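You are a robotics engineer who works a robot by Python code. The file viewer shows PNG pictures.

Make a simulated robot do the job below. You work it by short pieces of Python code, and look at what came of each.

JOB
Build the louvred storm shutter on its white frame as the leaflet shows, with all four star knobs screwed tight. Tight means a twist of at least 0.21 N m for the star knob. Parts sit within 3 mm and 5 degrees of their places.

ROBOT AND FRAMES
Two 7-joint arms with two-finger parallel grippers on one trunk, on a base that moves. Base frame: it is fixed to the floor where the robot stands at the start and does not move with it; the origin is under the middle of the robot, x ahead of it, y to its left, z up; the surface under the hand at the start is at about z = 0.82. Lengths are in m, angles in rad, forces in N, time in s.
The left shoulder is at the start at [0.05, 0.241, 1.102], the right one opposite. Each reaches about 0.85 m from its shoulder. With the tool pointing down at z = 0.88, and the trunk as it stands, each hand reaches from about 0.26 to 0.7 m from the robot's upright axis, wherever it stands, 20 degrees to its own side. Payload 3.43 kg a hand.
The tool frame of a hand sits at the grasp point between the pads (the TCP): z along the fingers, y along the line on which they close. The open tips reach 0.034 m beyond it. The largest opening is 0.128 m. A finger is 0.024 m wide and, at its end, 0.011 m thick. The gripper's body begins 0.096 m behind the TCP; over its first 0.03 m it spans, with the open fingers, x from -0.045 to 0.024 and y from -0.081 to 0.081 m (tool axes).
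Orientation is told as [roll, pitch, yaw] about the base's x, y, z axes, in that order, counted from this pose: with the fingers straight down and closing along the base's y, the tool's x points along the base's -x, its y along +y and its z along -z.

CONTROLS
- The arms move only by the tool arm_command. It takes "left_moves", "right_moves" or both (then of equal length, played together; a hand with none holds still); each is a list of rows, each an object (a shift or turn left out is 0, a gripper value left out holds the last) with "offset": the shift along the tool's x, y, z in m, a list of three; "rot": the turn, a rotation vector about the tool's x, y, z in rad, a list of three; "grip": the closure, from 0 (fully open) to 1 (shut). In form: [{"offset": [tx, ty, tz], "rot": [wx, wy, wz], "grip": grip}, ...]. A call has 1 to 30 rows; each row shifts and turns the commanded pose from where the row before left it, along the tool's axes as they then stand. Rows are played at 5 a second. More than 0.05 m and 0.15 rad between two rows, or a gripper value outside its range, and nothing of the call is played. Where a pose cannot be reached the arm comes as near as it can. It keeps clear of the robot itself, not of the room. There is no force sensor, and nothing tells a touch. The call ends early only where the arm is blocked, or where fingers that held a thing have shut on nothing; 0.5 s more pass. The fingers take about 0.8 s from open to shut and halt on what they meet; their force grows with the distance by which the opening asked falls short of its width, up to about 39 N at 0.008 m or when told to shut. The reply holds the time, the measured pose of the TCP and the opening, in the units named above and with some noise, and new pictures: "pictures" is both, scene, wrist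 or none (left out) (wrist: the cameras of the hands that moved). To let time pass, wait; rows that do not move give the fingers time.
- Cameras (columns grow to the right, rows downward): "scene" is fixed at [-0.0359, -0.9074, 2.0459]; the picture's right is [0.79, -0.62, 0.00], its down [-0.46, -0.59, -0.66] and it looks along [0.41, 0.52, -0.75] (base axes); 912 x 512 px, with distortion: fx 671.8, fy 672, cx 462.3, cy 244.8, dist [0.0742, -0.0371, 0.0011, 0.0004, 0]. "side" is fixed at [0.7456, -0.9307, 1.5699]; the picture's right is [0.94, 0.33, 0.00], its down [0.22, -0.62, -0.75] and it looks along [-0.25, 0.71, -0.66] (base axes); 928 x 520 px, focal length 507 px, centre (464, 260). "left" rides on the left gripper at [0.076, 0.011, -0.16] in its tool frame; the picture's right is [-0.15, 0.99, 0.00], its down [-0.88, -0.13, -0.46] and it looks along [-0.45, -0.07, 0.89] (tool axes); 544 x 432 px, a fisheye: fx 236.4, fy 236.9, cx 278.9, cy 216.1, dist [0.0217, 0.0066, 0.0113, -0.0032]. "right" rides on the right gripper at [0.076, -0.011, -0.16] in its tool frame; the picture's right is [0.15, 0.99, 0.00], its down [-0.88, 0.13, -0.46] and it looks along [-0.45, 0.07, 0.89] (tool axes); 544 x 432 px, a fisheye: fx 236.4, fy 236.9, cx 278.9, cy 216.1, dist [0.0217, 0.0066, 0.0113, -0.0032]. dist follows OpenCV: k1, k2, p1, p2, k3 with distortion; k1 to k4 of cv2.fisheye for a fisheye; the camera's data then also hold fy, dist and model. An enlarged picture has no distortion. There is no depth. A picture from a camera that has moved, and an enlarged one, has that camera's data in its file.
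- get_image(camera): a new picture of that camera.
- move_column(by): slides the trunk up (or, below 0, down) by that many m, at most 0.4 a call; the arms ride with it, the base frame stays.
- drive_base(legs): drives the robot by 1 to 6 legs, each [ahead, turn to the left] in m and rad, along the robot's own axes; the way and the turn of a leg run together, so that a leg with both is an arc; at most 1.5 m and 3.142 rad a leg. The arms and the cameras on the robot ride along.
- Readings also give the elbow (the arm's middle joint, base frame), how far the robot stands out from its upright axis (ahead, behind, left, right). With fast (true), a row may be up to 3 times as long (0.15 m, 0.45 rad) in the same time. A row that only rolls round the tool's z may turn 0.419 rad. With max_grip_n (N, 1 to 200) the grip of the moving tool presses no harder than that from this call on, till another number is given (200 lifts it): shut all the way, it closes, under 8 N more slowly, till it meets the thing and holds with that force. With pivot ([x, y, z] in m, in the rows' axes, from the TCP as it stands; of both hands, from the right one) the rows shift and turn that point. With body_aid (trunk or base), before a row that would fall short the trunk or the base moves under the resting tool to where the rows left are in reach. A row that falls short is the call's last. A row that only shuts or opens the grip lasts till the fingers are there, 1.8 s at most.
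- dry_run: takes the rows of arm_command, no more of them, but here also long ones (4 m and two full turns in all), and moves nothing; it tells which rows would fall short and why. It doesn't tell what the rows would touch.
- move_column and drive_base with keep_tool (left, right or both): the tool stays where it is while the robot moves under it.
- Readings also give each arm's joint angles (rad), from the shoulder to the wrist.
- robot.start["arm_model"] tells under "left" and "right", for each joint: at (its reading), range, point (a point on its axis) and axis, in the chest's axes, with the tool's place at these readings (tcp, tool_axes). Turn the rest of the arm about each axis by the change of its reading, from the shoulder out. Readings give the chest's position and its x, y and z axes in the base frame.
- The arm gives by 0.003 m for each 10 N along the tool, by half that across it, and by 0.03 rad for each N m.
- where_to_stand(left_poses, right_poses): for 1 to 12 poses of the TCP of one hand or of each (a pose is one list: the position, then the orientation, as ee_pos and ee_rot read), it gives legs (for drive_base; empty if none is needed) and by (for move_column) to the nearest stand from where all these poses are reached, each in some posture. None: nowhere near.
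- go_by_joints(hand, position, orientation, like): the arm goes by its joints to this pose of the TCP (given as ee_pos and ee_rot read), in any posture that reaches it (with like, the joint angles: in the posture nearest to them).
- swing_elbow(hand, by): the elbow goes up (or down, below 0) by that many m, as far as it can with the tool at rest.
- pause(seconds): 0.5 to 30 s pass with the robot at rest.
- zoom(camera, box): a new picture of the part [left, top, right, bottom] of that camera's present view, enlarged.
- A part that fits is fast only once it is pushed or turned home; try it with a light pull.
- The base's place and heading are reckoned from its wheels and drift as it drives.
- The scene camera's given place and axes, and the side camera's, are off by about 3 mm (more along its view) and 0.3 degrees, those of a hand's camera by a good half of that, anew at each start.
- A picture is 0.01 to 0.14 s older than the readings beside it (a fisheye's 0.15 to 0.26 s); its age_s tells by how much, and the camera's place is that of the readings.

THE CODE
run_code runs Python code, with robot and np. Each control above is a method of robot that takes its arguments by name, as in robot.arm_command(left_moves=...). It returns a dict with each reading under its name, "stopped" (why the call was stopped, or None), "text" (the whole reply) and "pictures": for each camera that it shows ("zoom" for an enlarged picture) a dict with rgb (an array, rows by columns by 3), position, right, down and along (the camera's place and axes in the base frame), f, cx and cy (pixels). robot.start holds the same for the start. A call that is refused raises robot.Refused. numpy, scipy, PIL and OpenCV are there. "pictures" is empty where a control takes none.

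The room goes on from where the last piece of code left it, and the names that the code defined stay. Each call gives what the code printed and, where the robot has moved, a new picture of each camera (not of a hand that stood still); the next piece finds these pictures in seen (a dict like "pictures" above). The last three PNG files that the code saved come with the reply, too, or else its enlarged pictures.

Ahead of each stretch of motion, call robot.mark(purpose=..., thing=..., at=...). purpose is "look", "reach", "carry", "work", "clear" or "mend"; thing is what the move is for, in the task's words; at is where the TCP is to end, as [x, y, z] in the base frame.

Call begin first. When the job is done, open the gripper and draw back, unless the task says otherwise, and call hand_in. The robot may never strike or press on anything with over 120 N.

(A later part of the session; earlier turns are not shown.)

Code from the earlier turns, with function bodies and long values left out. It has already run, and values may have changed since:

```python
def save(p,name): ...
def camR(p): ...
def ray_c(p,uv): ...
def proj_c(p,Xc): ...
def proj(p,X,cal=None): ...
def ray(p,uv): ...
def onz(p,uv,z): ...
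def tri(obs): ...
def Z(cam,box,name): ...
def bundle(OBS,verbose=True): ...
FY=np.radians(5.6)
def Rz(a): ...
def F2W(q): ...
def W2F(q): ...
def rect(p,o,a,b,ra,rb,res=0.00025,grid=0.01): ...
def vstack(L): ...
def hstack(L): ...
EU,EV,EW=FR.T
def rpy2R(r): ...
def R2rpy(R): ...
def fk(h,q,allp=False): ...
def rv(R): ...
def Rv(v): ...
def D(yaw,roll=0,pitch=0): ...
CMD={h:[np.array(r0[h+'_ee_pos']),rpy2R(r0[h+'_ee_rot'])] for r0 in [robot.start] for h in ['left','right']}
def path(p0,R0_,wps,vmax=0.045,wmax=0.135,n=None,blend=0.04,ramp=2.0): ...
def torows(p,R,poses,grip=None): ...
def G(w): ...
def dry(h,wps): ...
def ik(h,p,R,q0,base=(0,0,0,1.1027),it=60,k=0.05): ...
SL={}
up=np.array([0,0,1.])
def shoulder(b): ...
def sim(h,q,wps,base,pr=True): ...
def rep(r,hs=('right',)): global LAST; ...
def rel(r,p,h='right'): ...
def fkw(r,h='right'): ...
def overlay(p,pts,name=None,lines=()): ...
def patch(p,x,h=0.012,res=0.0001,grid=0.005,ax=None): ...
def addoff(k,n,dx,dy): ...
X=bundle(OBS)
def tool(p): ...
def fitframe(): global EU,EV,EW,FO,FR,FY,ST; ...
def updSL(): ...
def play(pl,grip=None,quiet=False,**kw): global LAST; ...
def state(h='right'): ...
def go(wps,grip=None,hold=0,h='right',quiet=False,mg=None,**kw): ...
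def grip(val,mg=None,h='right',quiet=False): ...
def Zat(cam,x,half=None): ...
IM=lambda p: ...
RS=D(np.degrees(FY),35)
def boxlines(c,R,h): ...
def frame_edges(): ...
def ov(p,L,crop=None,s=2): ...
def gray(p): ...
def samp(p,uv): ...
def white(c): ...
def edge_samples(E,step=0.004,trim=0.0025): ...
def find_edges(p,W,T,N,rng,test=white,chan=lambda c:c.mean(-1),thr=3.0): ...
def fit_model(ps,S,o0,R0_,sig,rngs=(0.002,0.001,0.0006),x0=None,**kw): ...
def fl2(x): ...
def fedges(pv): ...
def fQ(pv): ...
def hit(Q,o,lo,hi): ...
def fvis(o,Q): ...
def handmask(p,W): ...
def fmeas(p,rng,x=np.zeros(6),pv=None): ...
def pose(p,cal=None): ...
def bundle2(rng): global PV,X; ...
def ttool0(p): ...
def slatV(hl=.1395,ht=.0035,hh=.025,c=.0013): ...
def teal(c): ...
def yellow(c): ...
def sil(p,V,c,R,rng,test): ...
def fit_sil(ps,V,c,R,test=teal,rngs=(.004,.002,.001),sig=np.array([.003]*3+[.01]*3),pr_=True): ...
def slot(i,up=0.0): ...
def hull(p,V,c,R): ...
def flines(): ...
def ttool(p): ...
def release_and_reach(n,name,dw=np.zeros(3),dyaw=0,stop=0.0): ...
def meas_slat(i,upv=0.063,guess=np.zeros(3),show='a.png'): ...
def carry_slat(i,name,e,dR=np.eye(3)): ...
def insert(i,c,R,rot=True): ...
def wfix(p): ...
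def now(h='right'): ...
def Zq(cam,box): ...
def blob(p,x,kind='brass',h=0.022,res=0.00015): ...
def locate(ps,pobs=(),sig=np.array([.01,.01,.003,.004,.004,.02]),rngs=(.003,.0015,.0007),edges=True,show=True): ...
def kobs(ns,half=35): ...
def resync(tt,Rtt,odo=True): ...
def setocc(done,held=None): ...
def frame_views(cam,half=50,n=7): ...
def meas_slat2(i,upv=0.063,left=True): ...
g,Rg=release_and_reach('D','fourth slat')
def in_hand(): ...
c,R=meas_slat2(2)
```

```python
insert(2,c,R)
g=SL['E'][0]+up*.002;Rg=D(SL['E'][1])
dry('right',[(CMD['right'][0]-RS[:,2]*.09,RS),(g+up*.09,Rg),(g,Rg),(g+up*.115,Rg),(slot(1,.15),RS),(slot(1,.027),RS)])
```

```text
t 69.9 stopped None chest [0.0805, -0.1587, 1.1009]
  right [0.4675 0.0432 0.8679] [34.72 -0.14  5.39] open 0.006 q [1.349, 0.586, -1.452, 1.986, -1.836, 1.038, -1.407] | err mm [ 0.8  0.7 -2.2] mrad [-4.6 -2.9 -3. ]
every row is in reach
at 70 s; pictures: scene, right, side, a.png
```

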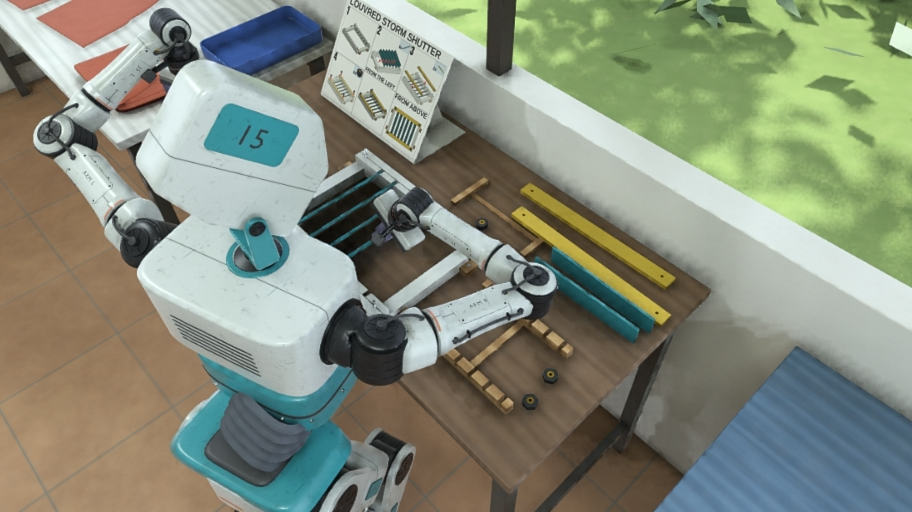

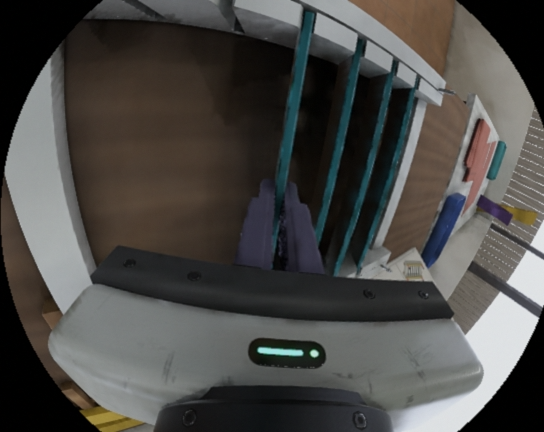

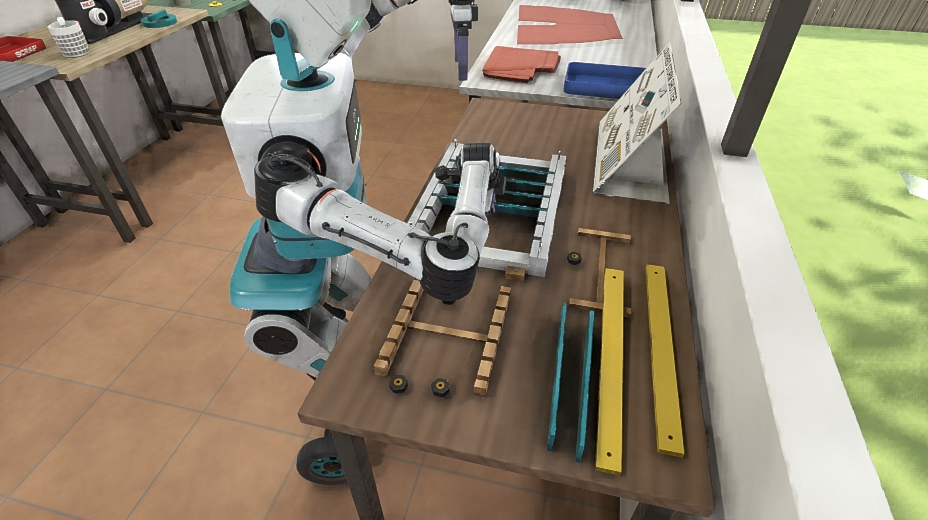

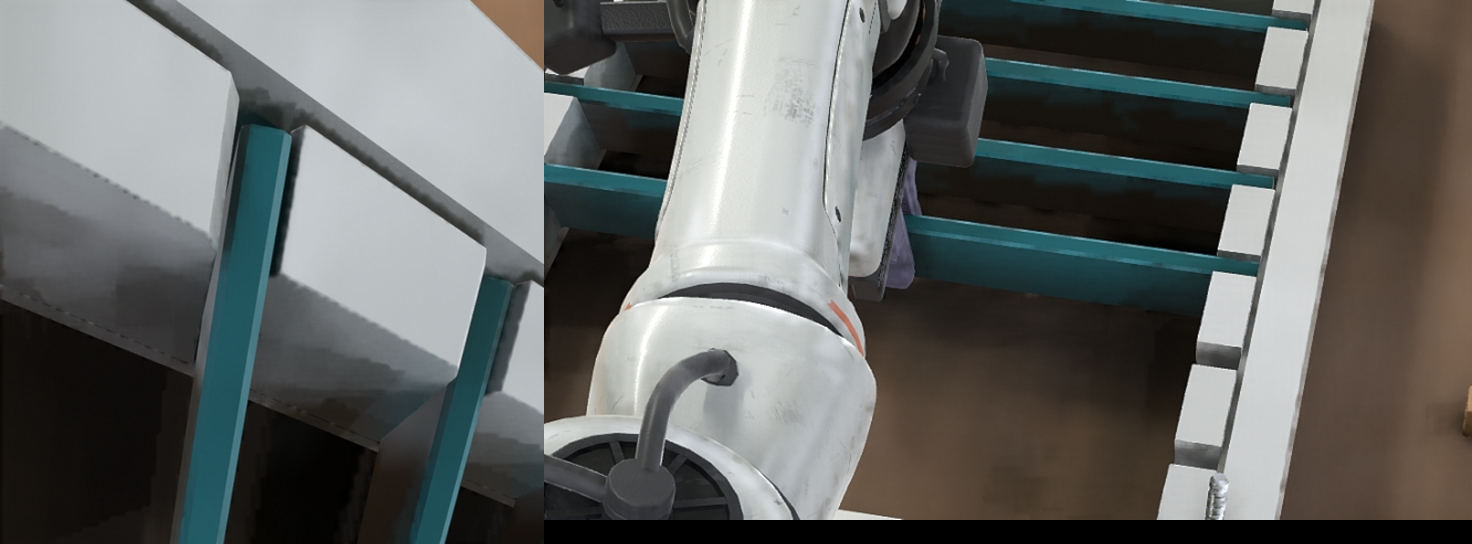

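```python
g,Rg=release_and_reach('E','fifth slat',dw=np.array([0,0.0005,0.0015]))
ih=in_hand(); print(ih*1000); assert abs(ih[1])<0.003 and abs(ih[0])<0.005
carry_slat(1,'fifth slat',np.array([0.001,0.0,0.0]))
c,R=meas_slat2(1)
```

```text
t 74.7 stopped None chest [0.0793, -0.1581, 1.102]
  right [ 0.7216 -0.3698  0.8731] [  0.02  -0.14 -82.82] open 0.0221 q [1.52, 1.127, -1.478, 1.381, -1.602, 1.614, -1.023] | err mm [ 1.9  0.1 -1.2] mrad [-2.3 -0.7  2.5]
  sil n [65, 62] med px 0.42 x [-3.71 -1.78  0.23 -2.53 -0.29  4.87] sd [0.2  0.07 0.5  1.71 1.99 0.63]
[-3.708  -1.7765 27.2266]
opening 0.0063
t 80.5 stopped None chest [0.0792, -0.1581, 1.1017]
  right [ 0.4774 -0.0488  0.9214] [34.96 -0.05  5.51] open 0.0063 q [1.421, 0.908, -1.353, 2.196, -1.607, 1.096, -1.538] | err mm [ 2.7  2.  -2. ] mrad [-0.5 -0.8 -0.8]
  locate n [229, 178, 92, 114, 202, 36, 38] pts [] med 0.21 x [-1.22 -2.18  1.4  -1.47  1.52 -0.71] sd [0.08 0.05 0.13 0.47 0.4  0.25]
  tool err [-2.4   0.42  0.54] [ 2.5  0.2 -1.1]
  locate n [246, 129, 147, 25] pts [] med 0.09 x [-0.36 -0.85 -0.22  0.38  1.05 -1.59] sd [0.19 0.24 0.58 1.22 0.76 0.43]
  sil n [54, 30, 77, 64, 31, 40, 50] med px 0.32 x [-1.17 -0.2   0.13  0.52  2.81  3.21] sd [0.1  0.06 0.13 2.06 1.64 0.72]
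  slat err [-3.57  0.16  0.67] [3.  3.  2.2]
at 81 s; pictures: scene, right, side, a.png
```

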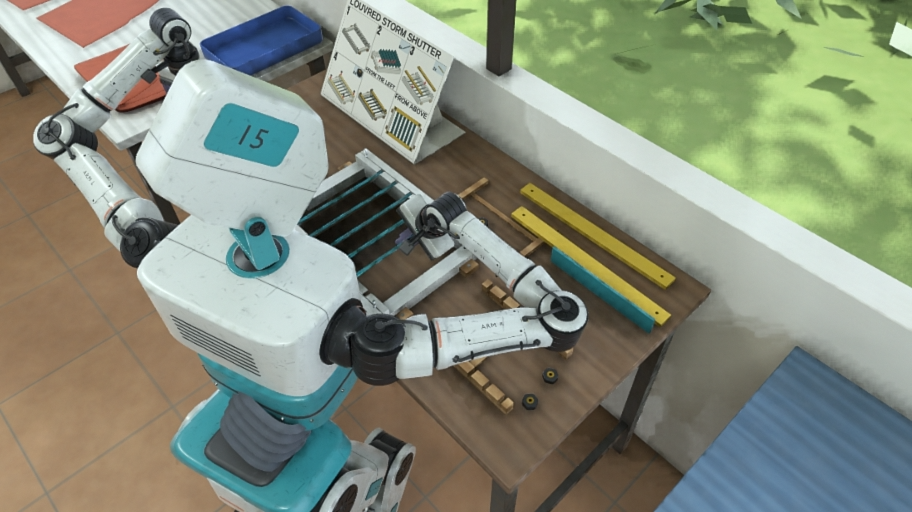

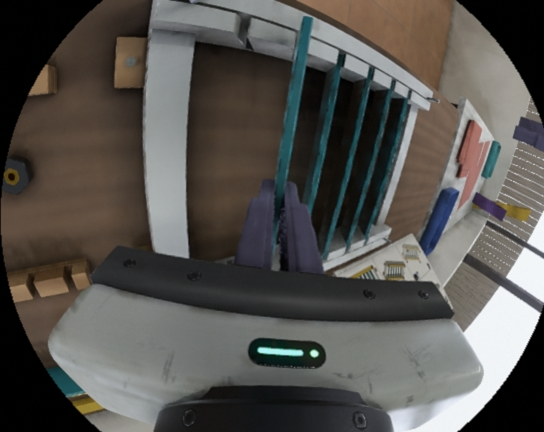

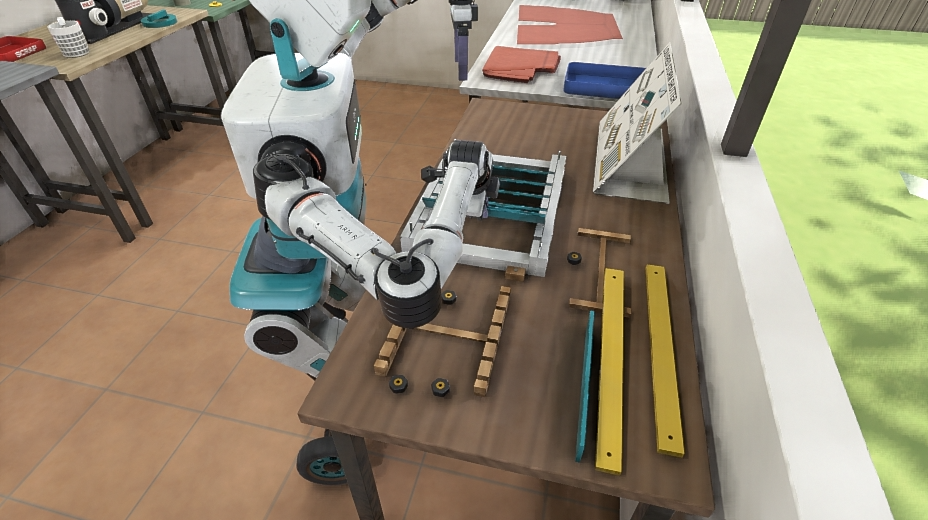

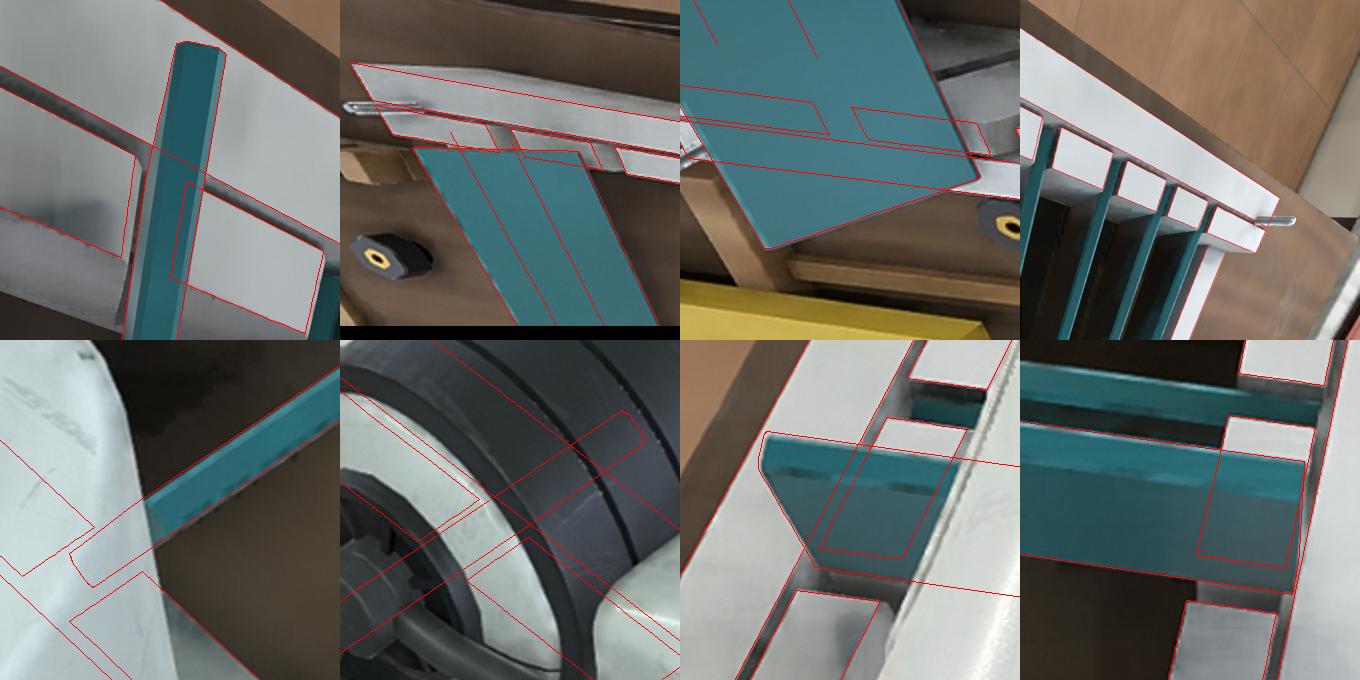

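```python
def insert(i,c,R,rot=True):
    c0=slot(i,0.063); p,Rc=CMD['right']; w=rv(RS@R.T); wt=RS.T@w
    wt=np.where(np.abs(wt)>[.008,.008,.004],wt,0); dR=Rv(RS@wt); p0=c0+dR@(p-c); Rn=dR@Rc
    ps=[(p0+RS@[0,0,0.002],Rn)]; ps+=path(*ps[0],[(p0+RS@[0,0,0.0635],Rn)],vmax=0.010); ps.append(ps[-1]); play({'right':ps})
    hstack([IM(Zat('right',slot(i,.02)-EU*.135)),IM(Zat('side',slot(i)+EU*.05))]).save('a.png')
insert(1,c,R)
g=SL['F'][0]+up*.002;Rg=D(SL['F'][1])
dry('right',[(CMD['right'][0]-RS[:,2]*.09,RS),(g+up*.09,Rg),(g,Rg),(g+up*.115,Rg),(slot(0,.15),RS),(slot(0,.027),RS)])
```

```text
t 82.8 stopped None chest [0.0792, -0.1579, 1.1017]
  right [ 0.4703 -0.0137  0.87  ] [34.93 -0.11  5.52] open 0.0063 q [1.346, 0.785, -1.452, 2.133, -1.789, 1.012, -1.466] | err mm [ 2.6  1.7 -2. ] mrad [-1.1 -2.1 -0.7]
every row is in reach
at 83 s; pictures: scene, right, side, a.png
```

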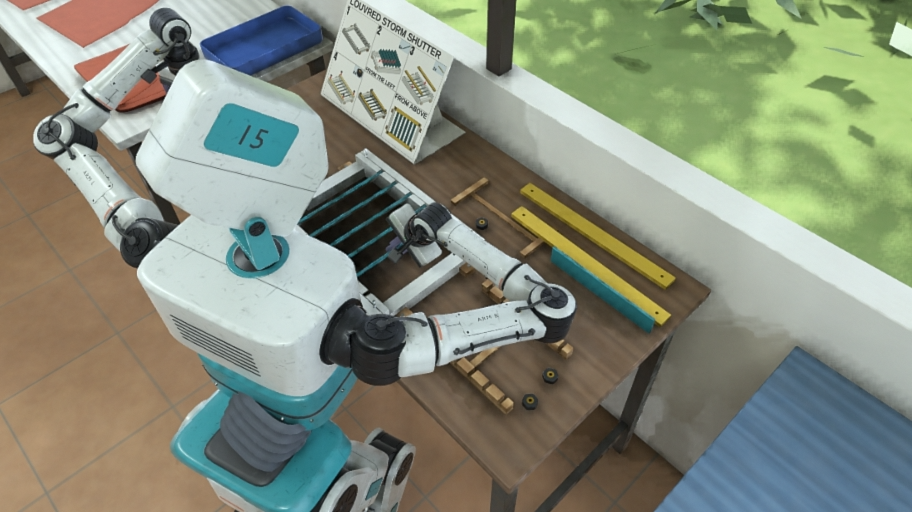

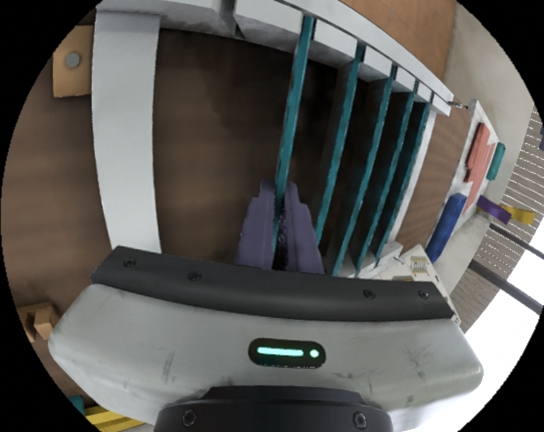

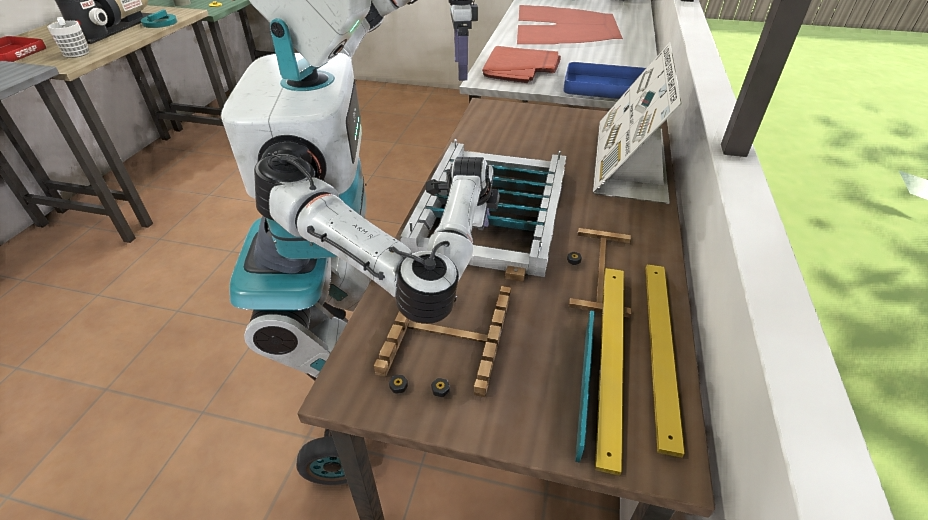

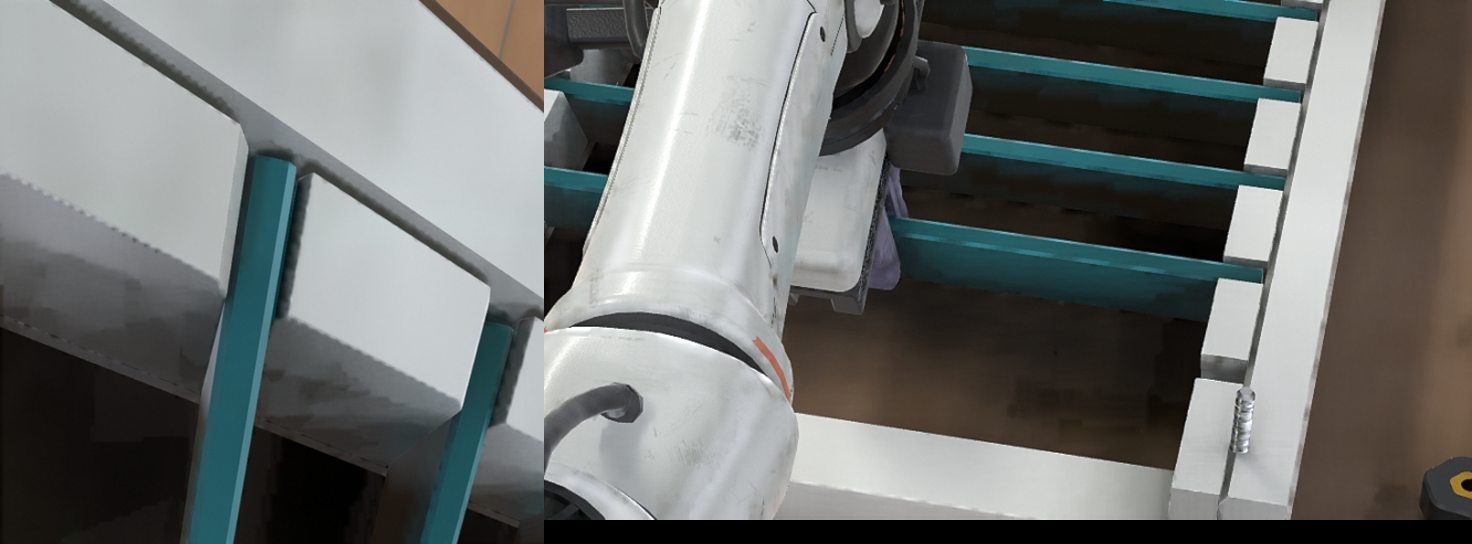

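```python
g,Rg=release_and_reach('F','sixth slat',dw=np.array([-0.0017,-0.0003,0.003]))
ih=in_hand(); print(ih*1000); assert abs(ih[1])<0.003 and abs(ih[0])<0.007
carry_slat(0,'sixth slat',np.array([-0.0015,0.0,0.002]))
c,R=meas_slat2(0)
```

```text
t 87.6 stopped None chest [0.0793, -0.158, 1.1021]
  right [ 0.7637 -0.3753  0.8732] [ -0.06  -0.19 -84.62] open 0.022 q [1.52, 1.005, -1.459, 1.117, -1.628, 1.621, -1.134] | err mm [-2.7 -1.6 -2.6] mrad [-3.4  0.7 -2.7]
  sil n [56, 47] med px 0.18 x [-2.79  4.06  0.15 -1.61 -0.17 -0.68] sd [0.27 0.07 0.49 1.66 1.98 0.56]
[-2.7856  4.0617 27.1545]
Traceback (most recent call last):
  File "code47", line 3, in <module>
    ih=in_hand(); print(ih*1000); assert abs(ih[1])<0.003 and abs(ih[0])<0.007
                                         ^^^^^^^^^^^^^^^^^^^^^^^^^^^^^^^^^^^^^
AssertionError
at 88 s; pictures: scene, right, side, 326_zoom.png, 327_zoom.png
```

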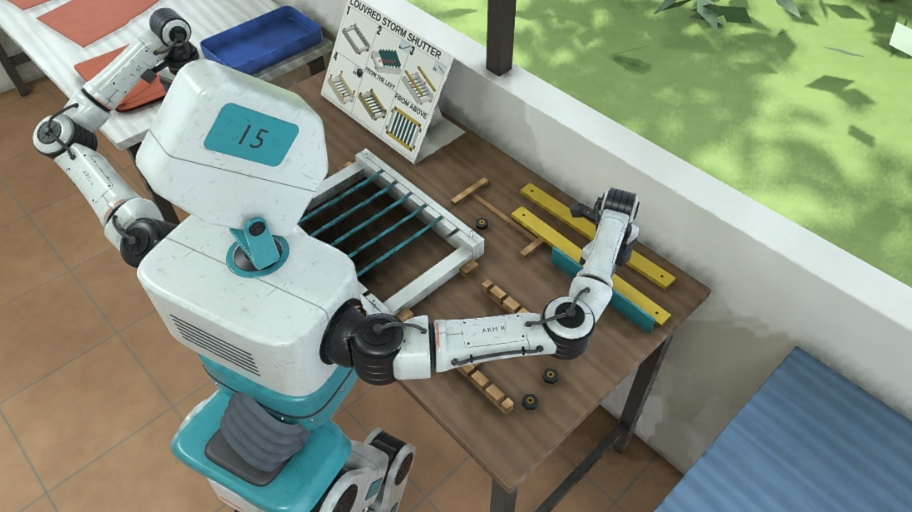

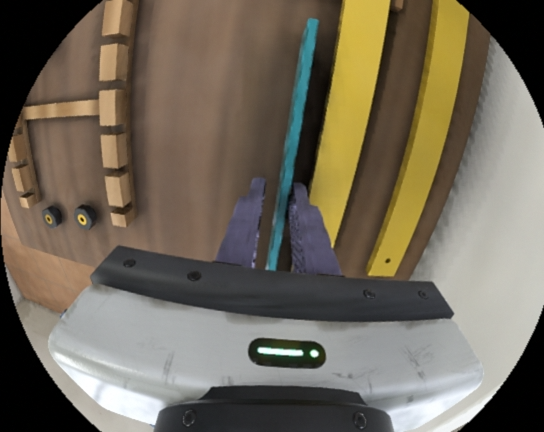

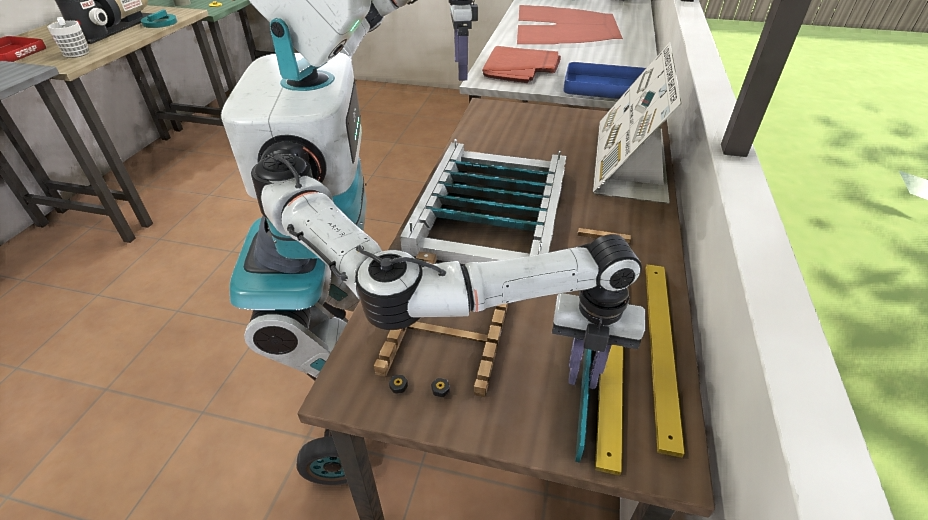

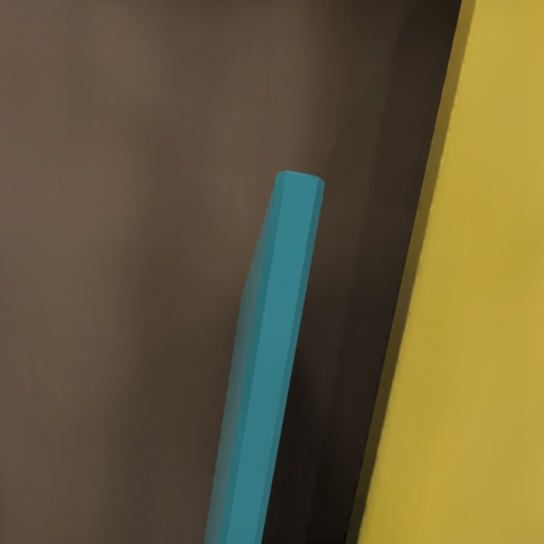

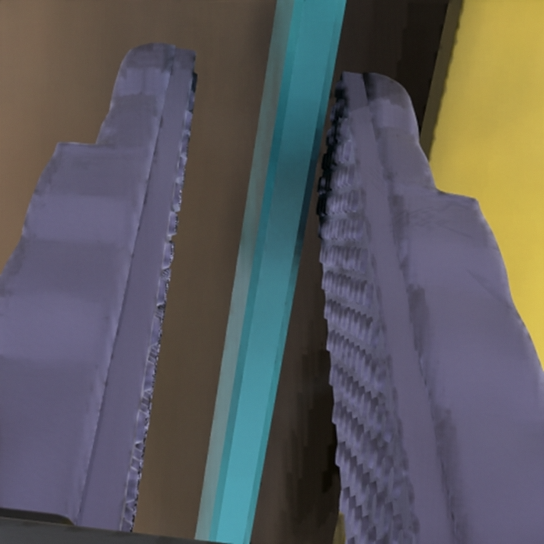

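```python
p,R=CMD['right']; q=(p+R@[0,0.0035,0],R)
play({'right':[q,q]},{'right':{0:G(0.016)}})
carry_slat(0,'sixth slat',np.array([0.0,0.0,0.0]))
c,R=meas_slat2(0)
```

```text
t 88.2 stopped None chest [0.0791, -0.158, 1.1021]
  right [ 0.768  -0.3745  0.8739] [ -0.03  -0.22 -84.58] open 0.016 q [1.524, 0.988, -1.459, 1.087, -1.63, 1.623, -1.148] | err mm [-2.  -1.1 -1.9] mrad [-3.8  0.2 -2.1]
opening 0.0058
t 93.5 stopped None chest [0.0792, -0.158, 1.1018]
  right [ 0.4801 -0.1047  0.9233] [34.63 -0.16  5.18] open 0.0058 q [1.424, 1.117, -1.351, 2.288, -1.515, 1.077, -1.656] | err mm [ 1.   2.  -0.2] mrad [-6.2 -3.4 -6.6]
  locate n [255, 215, 138, 48, 207, 52, 45] pts [] med 0.18 x [-0.87 -2.35 -0.35 -2.89  3.25 -0.34] sd [0.08 0.05 0.12 0.38 0.38 0.22]
  tool err [0.   0.43 0.4 ] [ 9.6 -2.9  3.3]
  locate n [426, 202, 187, 37] pts [] med 0.14 x [-0.59 -1.37  0.01  1.35  0.41 -1.19] sd [0.18 0.17 0.54 0.85 0.79 0.45]
  sil n [56, 31, 30, 85, 32, 22, 51] med px 0.19 x [ 0.25 -0.05  2.12 -0.18  1.76  2.59] sd [0.11 0.07 0.23 1.9  2.55 0.8 ]
  slat err [0.17 0.11 2.52] [ 9.4 -1.2  5.9]
at 94 s; pictures: scene, right, side, a.png
```

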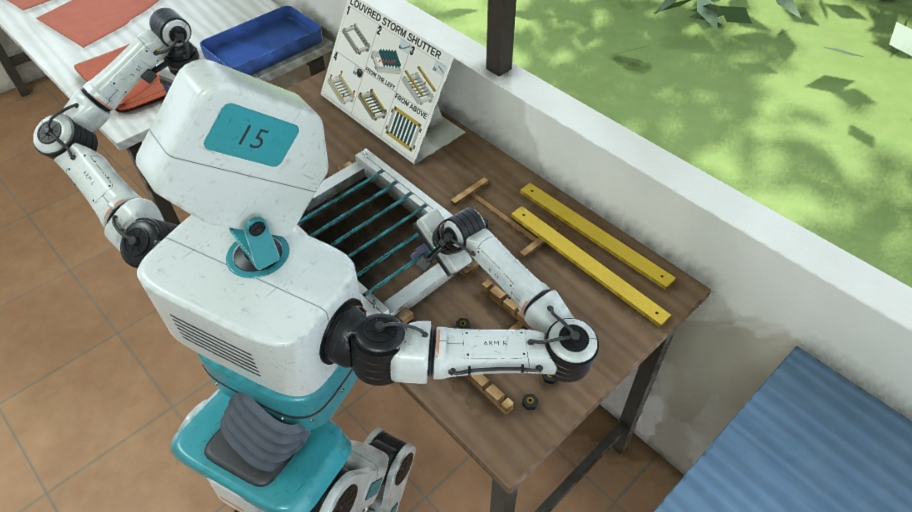

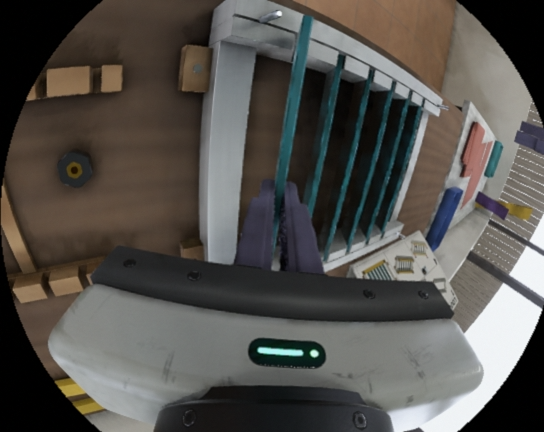

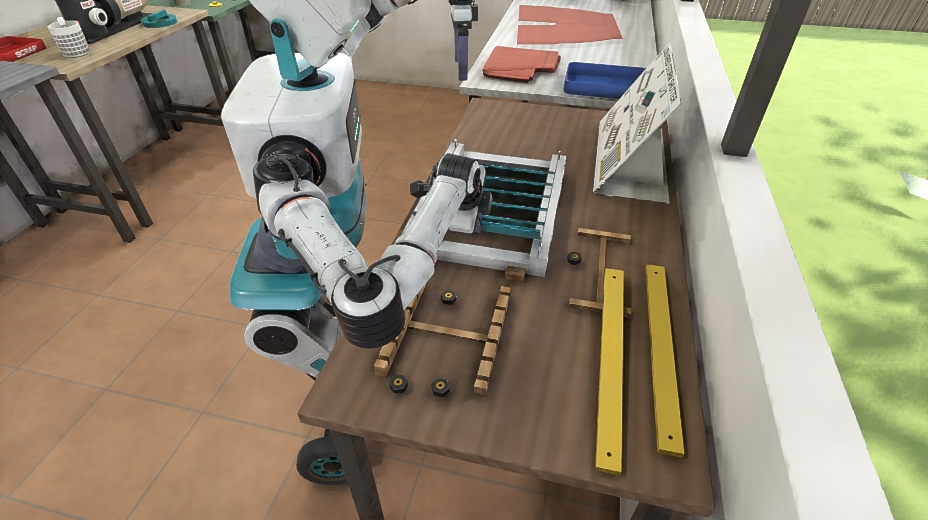

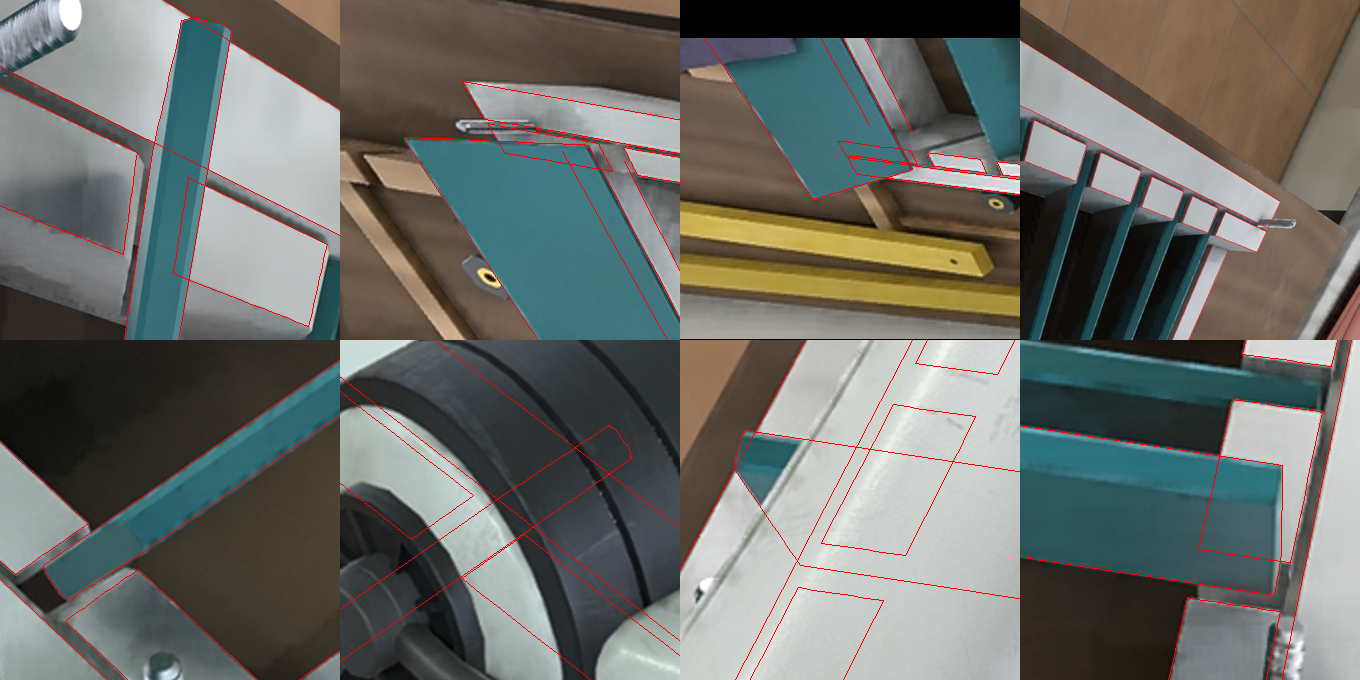

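```python
insert(0,c,R)
def barV(hl=.220,hw=.0185,ht=.006): return np.array([[a*hl,b*hw,c_*ht] for a in(-1,1) for b in(-1,1) for c_ in(-1,1)])
BAR={}
for n in '12':
    a,b=X['b'+n+'L'],X['b'+n+'R']; xx=(a-b)/np.linalg.norm(a-b); yy=np.cross(-up,xx); yy/=np.linalg.norm(yy); R=np.c_[xx,yy,np.cross(xx,yy)]; c=(a+b)/2+R[:,2]*.006
    print(n,c,np.degrees(R2rpy(R)),np.linalg.norm(a-b))
    ps=[Zat(cam,x_) for cam in('scene','side') for x_ in(a,b)]
    c,R=fit_sil(ps,barV(),c,R,test=yellow,rngs=(.002,.001),sig=np.array([.002,.002,.001,.003,.003,.01])); BAR[n]=(c,R); print(c,np.degrees(R2rpy(R)))
    hstack([ov(p,hull(p,barV(),c,R),(m,170),2) for p,m in zip(ps,[a,b,a,b])]).save('bar%s.png'%n)
```

```text
t 95.8 stopped None chest [0.0792, -0.1579, 1.1019]
  right [ 0.478  -0.0707  0.8708] [35.58 -0.28  5.67] open 0.0058 q [1.339, 1.0, -1.454, 2.231, -1.705, 0.963, -1.6] | err mm [ 2.1  1.4 -2.5] mrad [ 0.9 -1.5 -3. ]
1 [ 0.8045 -0.2957  0.8345] [  0.       2.0821 -83.978 ] 0.39211174769389356
  sil n [116, 112, 91, 82] med px 0.36 x [ 0.05 -0.18 -0.43  1.38 -1.12  0.32] sd [0.11 0.07 0.15 2.82 0.62 0.33]
[ 0.8043 -0.2957  0.8349] [ -0.0795   2.018  -83.9964]
2 [ 0.8901 -0.2347  0.8263] [  0.       0.0033 -83.3928] 0.39222909972319997
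  sil n [119, 114, 94, 85] med px 0.38 x [-0.09 -0.14 -0.46  2.35 -0.73  0.12] sd [0.14 0.1  0.18 2.83 0.58 0.4 ]
[ 0.89   -0.2348  0.8268] [ -0.1345  -0.0386 -83.3997]
at 96 s; pictures: scene, right, side, a.png, bar1.png, bar2.png
```

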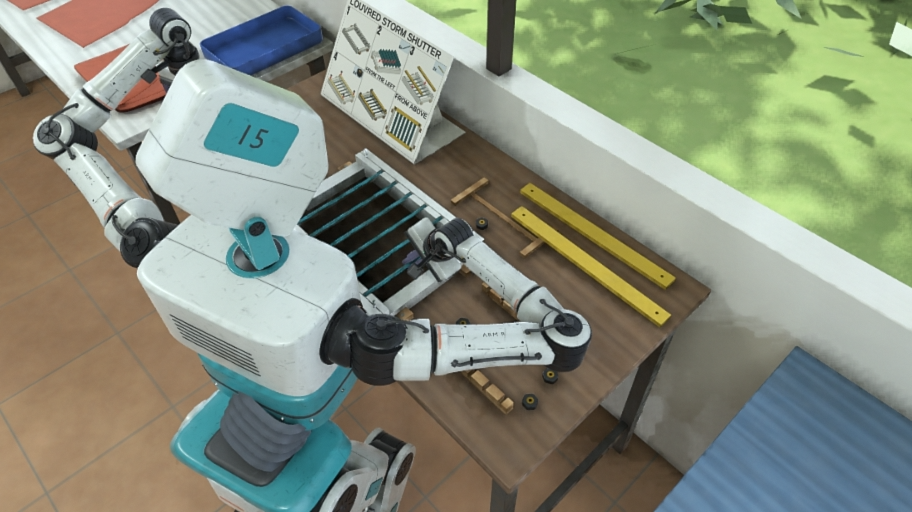

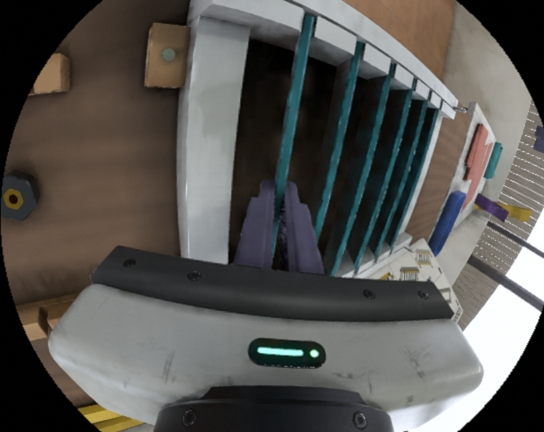

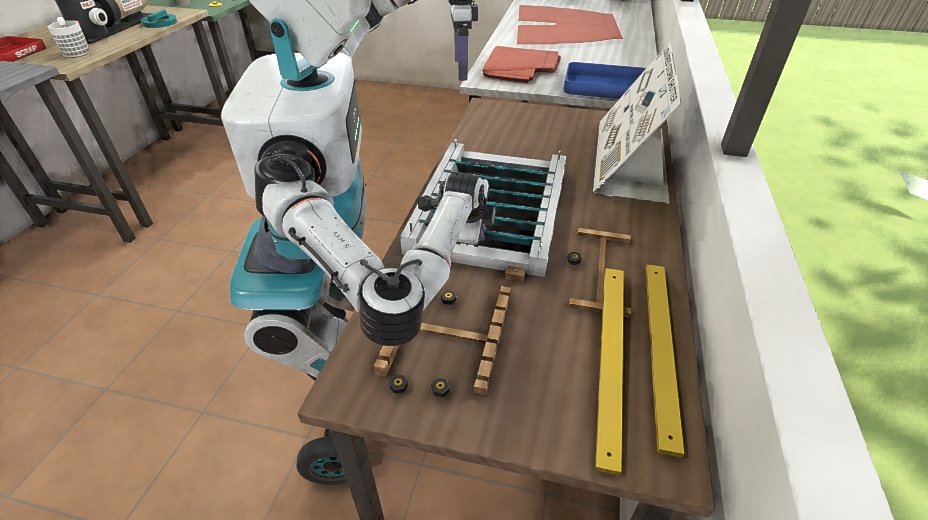

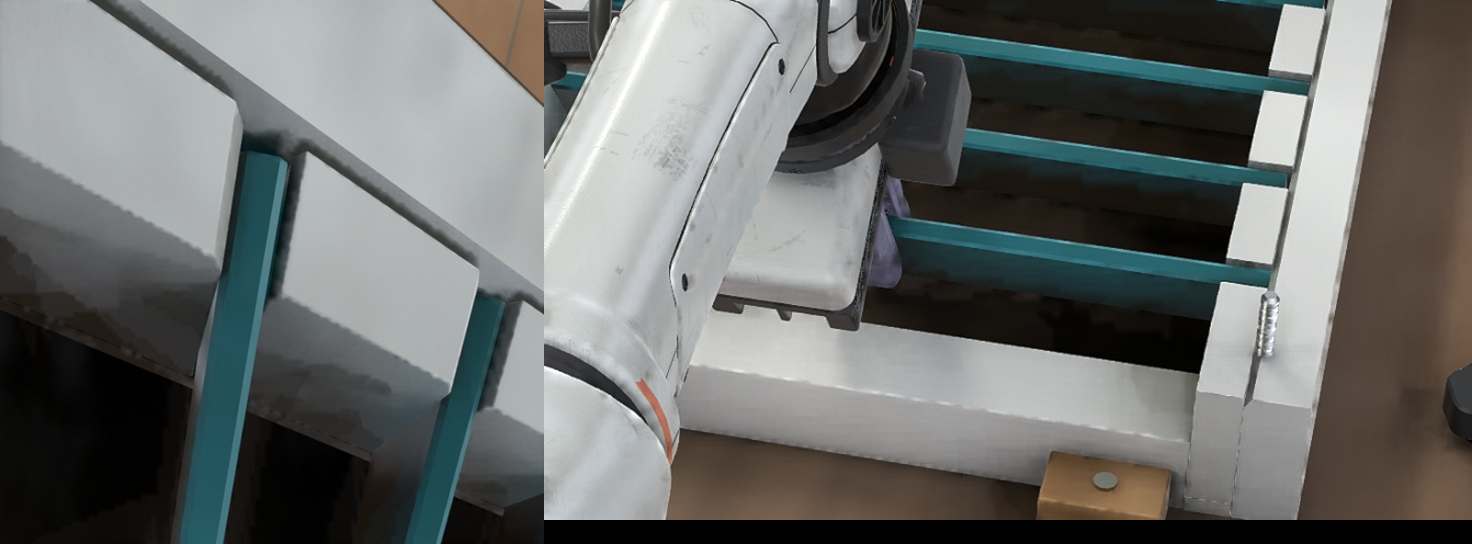

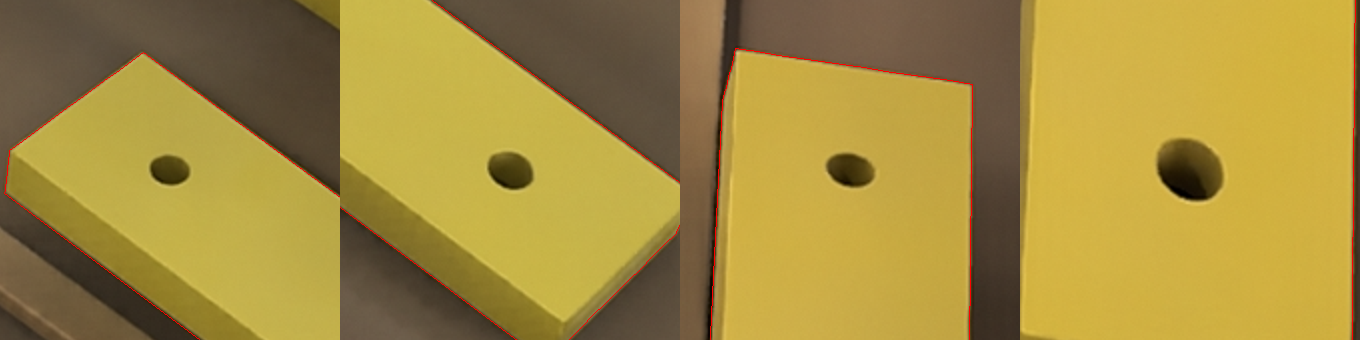

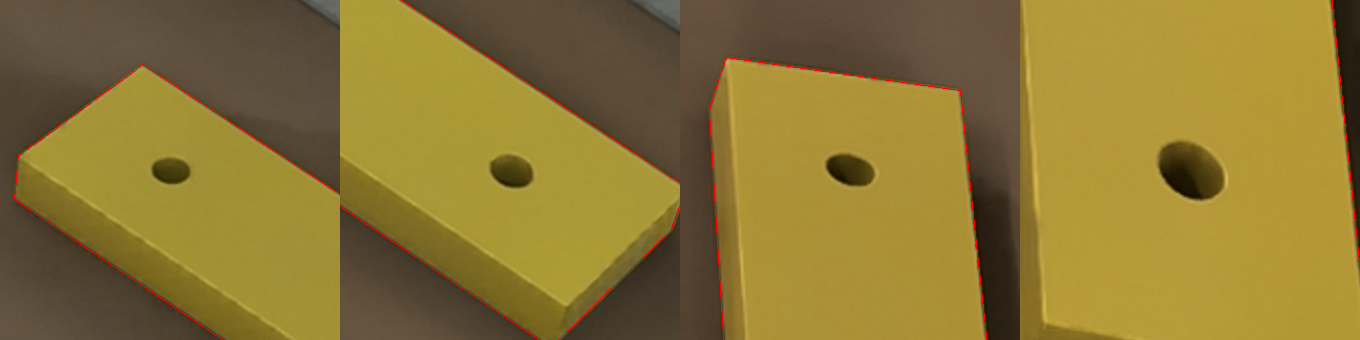

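```python
c,Rb=BAR['1']; Rb=D(-84.0,0,2.05); g=c-Rb[:,2]*0.0295
RBAR=D(np.degrees(FY)-90)
def barT(s,upv=0): return F2W([s*.1437,0,.0516+.006+upv])
p,R=CMD['right']; back=p-R[:,2]*0.08
r=dry('right',[(back,R),(g+up*.075,Rb),(g,Rb),(g+up*.1,Rb),(barT(-1,.08),RBAR),(barT(-1,.0295),RBAR)])
assert 'every row' in r['text']
robot.mark(purpose='clear',thing='sixth slat',at=back.tolist())
grip(G(0.022),quiet=True)
robot.mark(purpose='reach',thing='first yellow bar',at=g.tolist())
go([(back,R,.03),(g+up*.075,Rb,.04),(g+up*.003,Rb)],grip={5:G(0.062)},hold=2)
def bar_in_hand(n):
    setocc(range(6)); ps=frame_views('right',n=4); po=kobs([k for k in['kA','kB','kC','kD'] if inview(X[k])])
    tt,Rtt=locate(ps,po,sig=np.array([.005,.005,.003,.004,.004,.01])); c,R=BAR[n]
    print('true tool',tt,np.degrees(R2rpy(Rtt)),'bar in tool',Rtt.T@(c-tt)*1000,rv(Rtt.T@R)*1000)
    q=[Zq('right',b) for b in([240,0,360,120],[215,145,345,275])]
    for p in q:p['grp']=(ps+[o[0] for o in po])[0]['grp']
    hstack([ov(p,hull(p,barV(),c,R),s=1) for p in q]+[IM(Zat('side',c))]).save('a.png'); return tt,Rtt
def inview(x):
    p=now(); u,v_=proj(p,x)[0]; return 12<u<532 and 12<v_<420 and np.hypot(u-279,v_-216)<255 and handmask(p,np.array([x]))[0]
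tt,Rtt=bar_in_hand('1')
```

```text
every row is in reach
t 100.6 stopped None chest [0.0792, -0.158, 1.1019]
  right [ 0.8039 -0.297   0.8648] [ -0.09   1.71 -83.93] open 0.0621 q [1.532, 0.709, -1.477, 0.759, -1.611, 1.588, -1.206] | err mm [-0.5 -0.2 -2.6] mrad [-6.1  1.   1.3]
kB [4.5 2.3 0. ]
kC [3.8 2.1 0. ]
  locate n [] pts [-0.  0. -0. -0.] med 0.03 x [-1.84 -0.4   1.16 -0.38  0.71 -0.37] sd [1.94 2.85 1.9  3.9  3.35 6.52]
true tool [ 0.8031 -0.2971  0.8658] [ -0.1658   1.7103 -83.7933] bar in tool [ 0.3688  1.4236 30.8392] [-1.6221  5.378   3.5317]
at 101 s; pictures: scene, right, side
```

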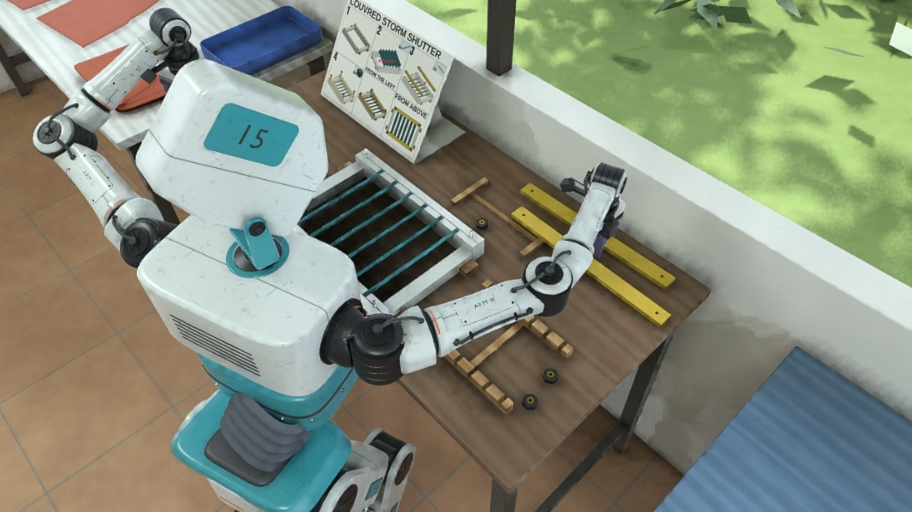

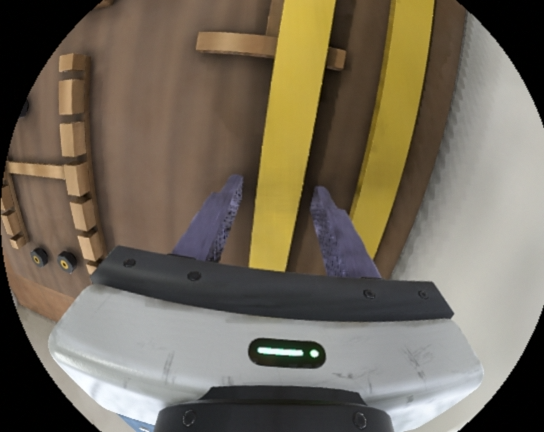

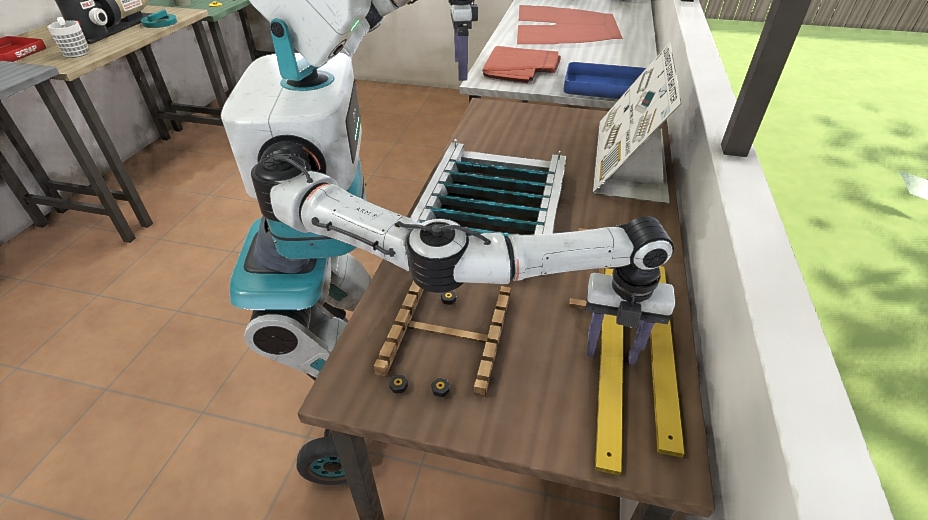

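```python
def fing_lines(t,R,w):
    L=[]
    for s in(-1,1): L+=boxlines(t+R@[0,s*(w/2+.0008+.0055),.0105],R,[.0117,.0055,.0225])
    return L
def bar_cam():
    q=[Zq('right',b) for b in([250,0,360,110],[225,90,345,210],[215,145,345,262])]; a,R_=ttool(q[0])
    V=barV(.09,.0184)+[.07,0,0]
    c,R=fit_sil(q,V,a+R_@[0,0,.030],R_,test=yellow,sig=np.array([.0001,.004,.004,.002,.01,.01]),rngs=(.005,.002,.001)); print('bar in tool',R_.T@(c-a)*1000,rv(R_.T@R)*1000); return R_.T@(c-a),R_.T@R
bar_cam()
p=Zat('side',BAR['1'][0]); ov(p,fing_lines(tt,Rtt,.062),(BAR['1'][0],400),2).save('b.png')
```

```text
sil n [79, 132, 91] med px 0.13 x [0.   0.79 0.79 0.   5.74 0.42] sd [0.1  0.04 0.35 2.   4.7  0.58]
bar in tool [ 0.      0.7855 30.791 ] [0.003  5.7387 0.4159]
at 101 s; pictures: b.png
```

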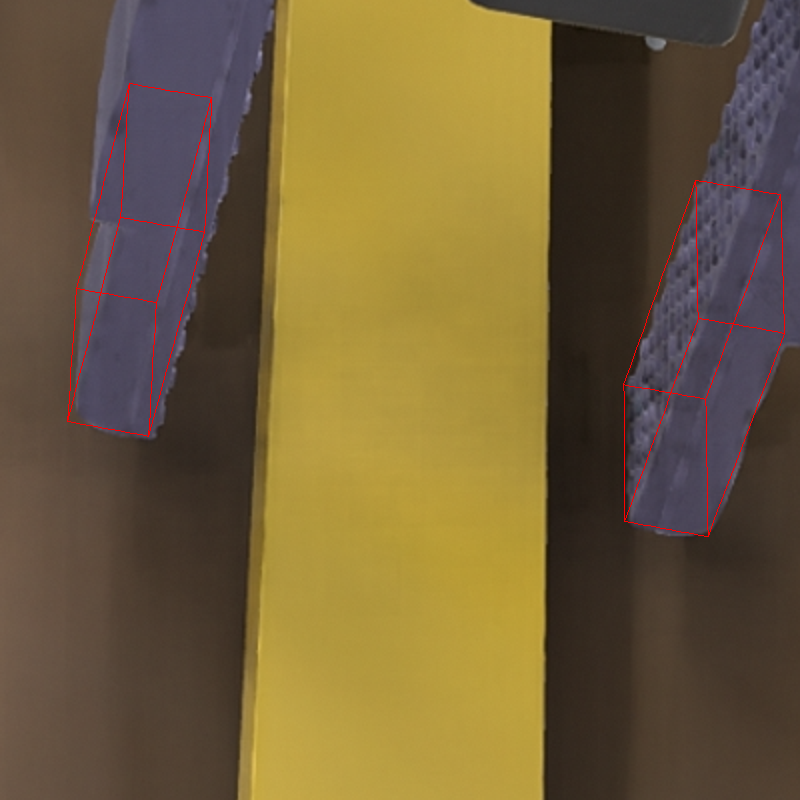

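```python
p,R=CMD['right']; q=(p+R@[0,0.0008,0.002],R)
play({'right':[q]},{'right':{0:G(0.046)}},quiet=True,max_grip_n=38)
grip(1.0); bt,bR=bar_cam()
p,R=CMD['right']
robot.mark(purpose='carry',thing='first yellow bar',at=barT(-1,.029).tolist())
go([(p+up*.10,R,.04),(barT(-1,.029+.075),RBAR,.03),(barT(-1,.029+.033),RBAR)],hold=2,vmax=.04)
bt,bR=bar_cam()
```

```text
t 102.2 stopped None chest [0.0792, -0.158, 1.1019]
  right [ 0.8046 -0.2968  0.8643] [ -0.08   1.78 -84.  ] open 0.0363 q [1.531, 0.702, -1.478, 0.745, -1.613, 1.583, -1.211] | err mm [-0.5 -0.2 -1.1] mrad [-4.9  0.9  0. ]
  sil n [80, 123, 80] med px 0.16 x [-0.    0.1  -0.73 -0.    6.56  0.99] sd [0.1  0.05 0.42 2.   5.22 0.66]
bar in tool [-0.      0.1002 29.2748] [-0.0017  6.5571  0.9876]
t 106.9 stopped None chest [0.0792, -0.1579, 1.1018]
  right [0.3177 0.0729 0.938 ] [  0.04   0.03 -84.41] open 0.0363 q [1.765, -0.11, -1.503, 1.658, -1.377, 1.6, 0.531] | err mm [ 0.2  2.5 -2.9] mrad [ 0.6 -0.7  0.5]
  sil n [81, 113, 70] med px 0.12 x [-0.    0.02 -1.1  -0.    5.11  0.98] sd [0.1  0.05 0.43 2.   5.23 0.68]
bar in tool [-0.      0.0178 28.8991] [-0.0027  5.1106  0.9817]
at 107 s; pictures: scene, right, side, 400_zoom.png, 401_zoom.png, 402_zoom.png
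```

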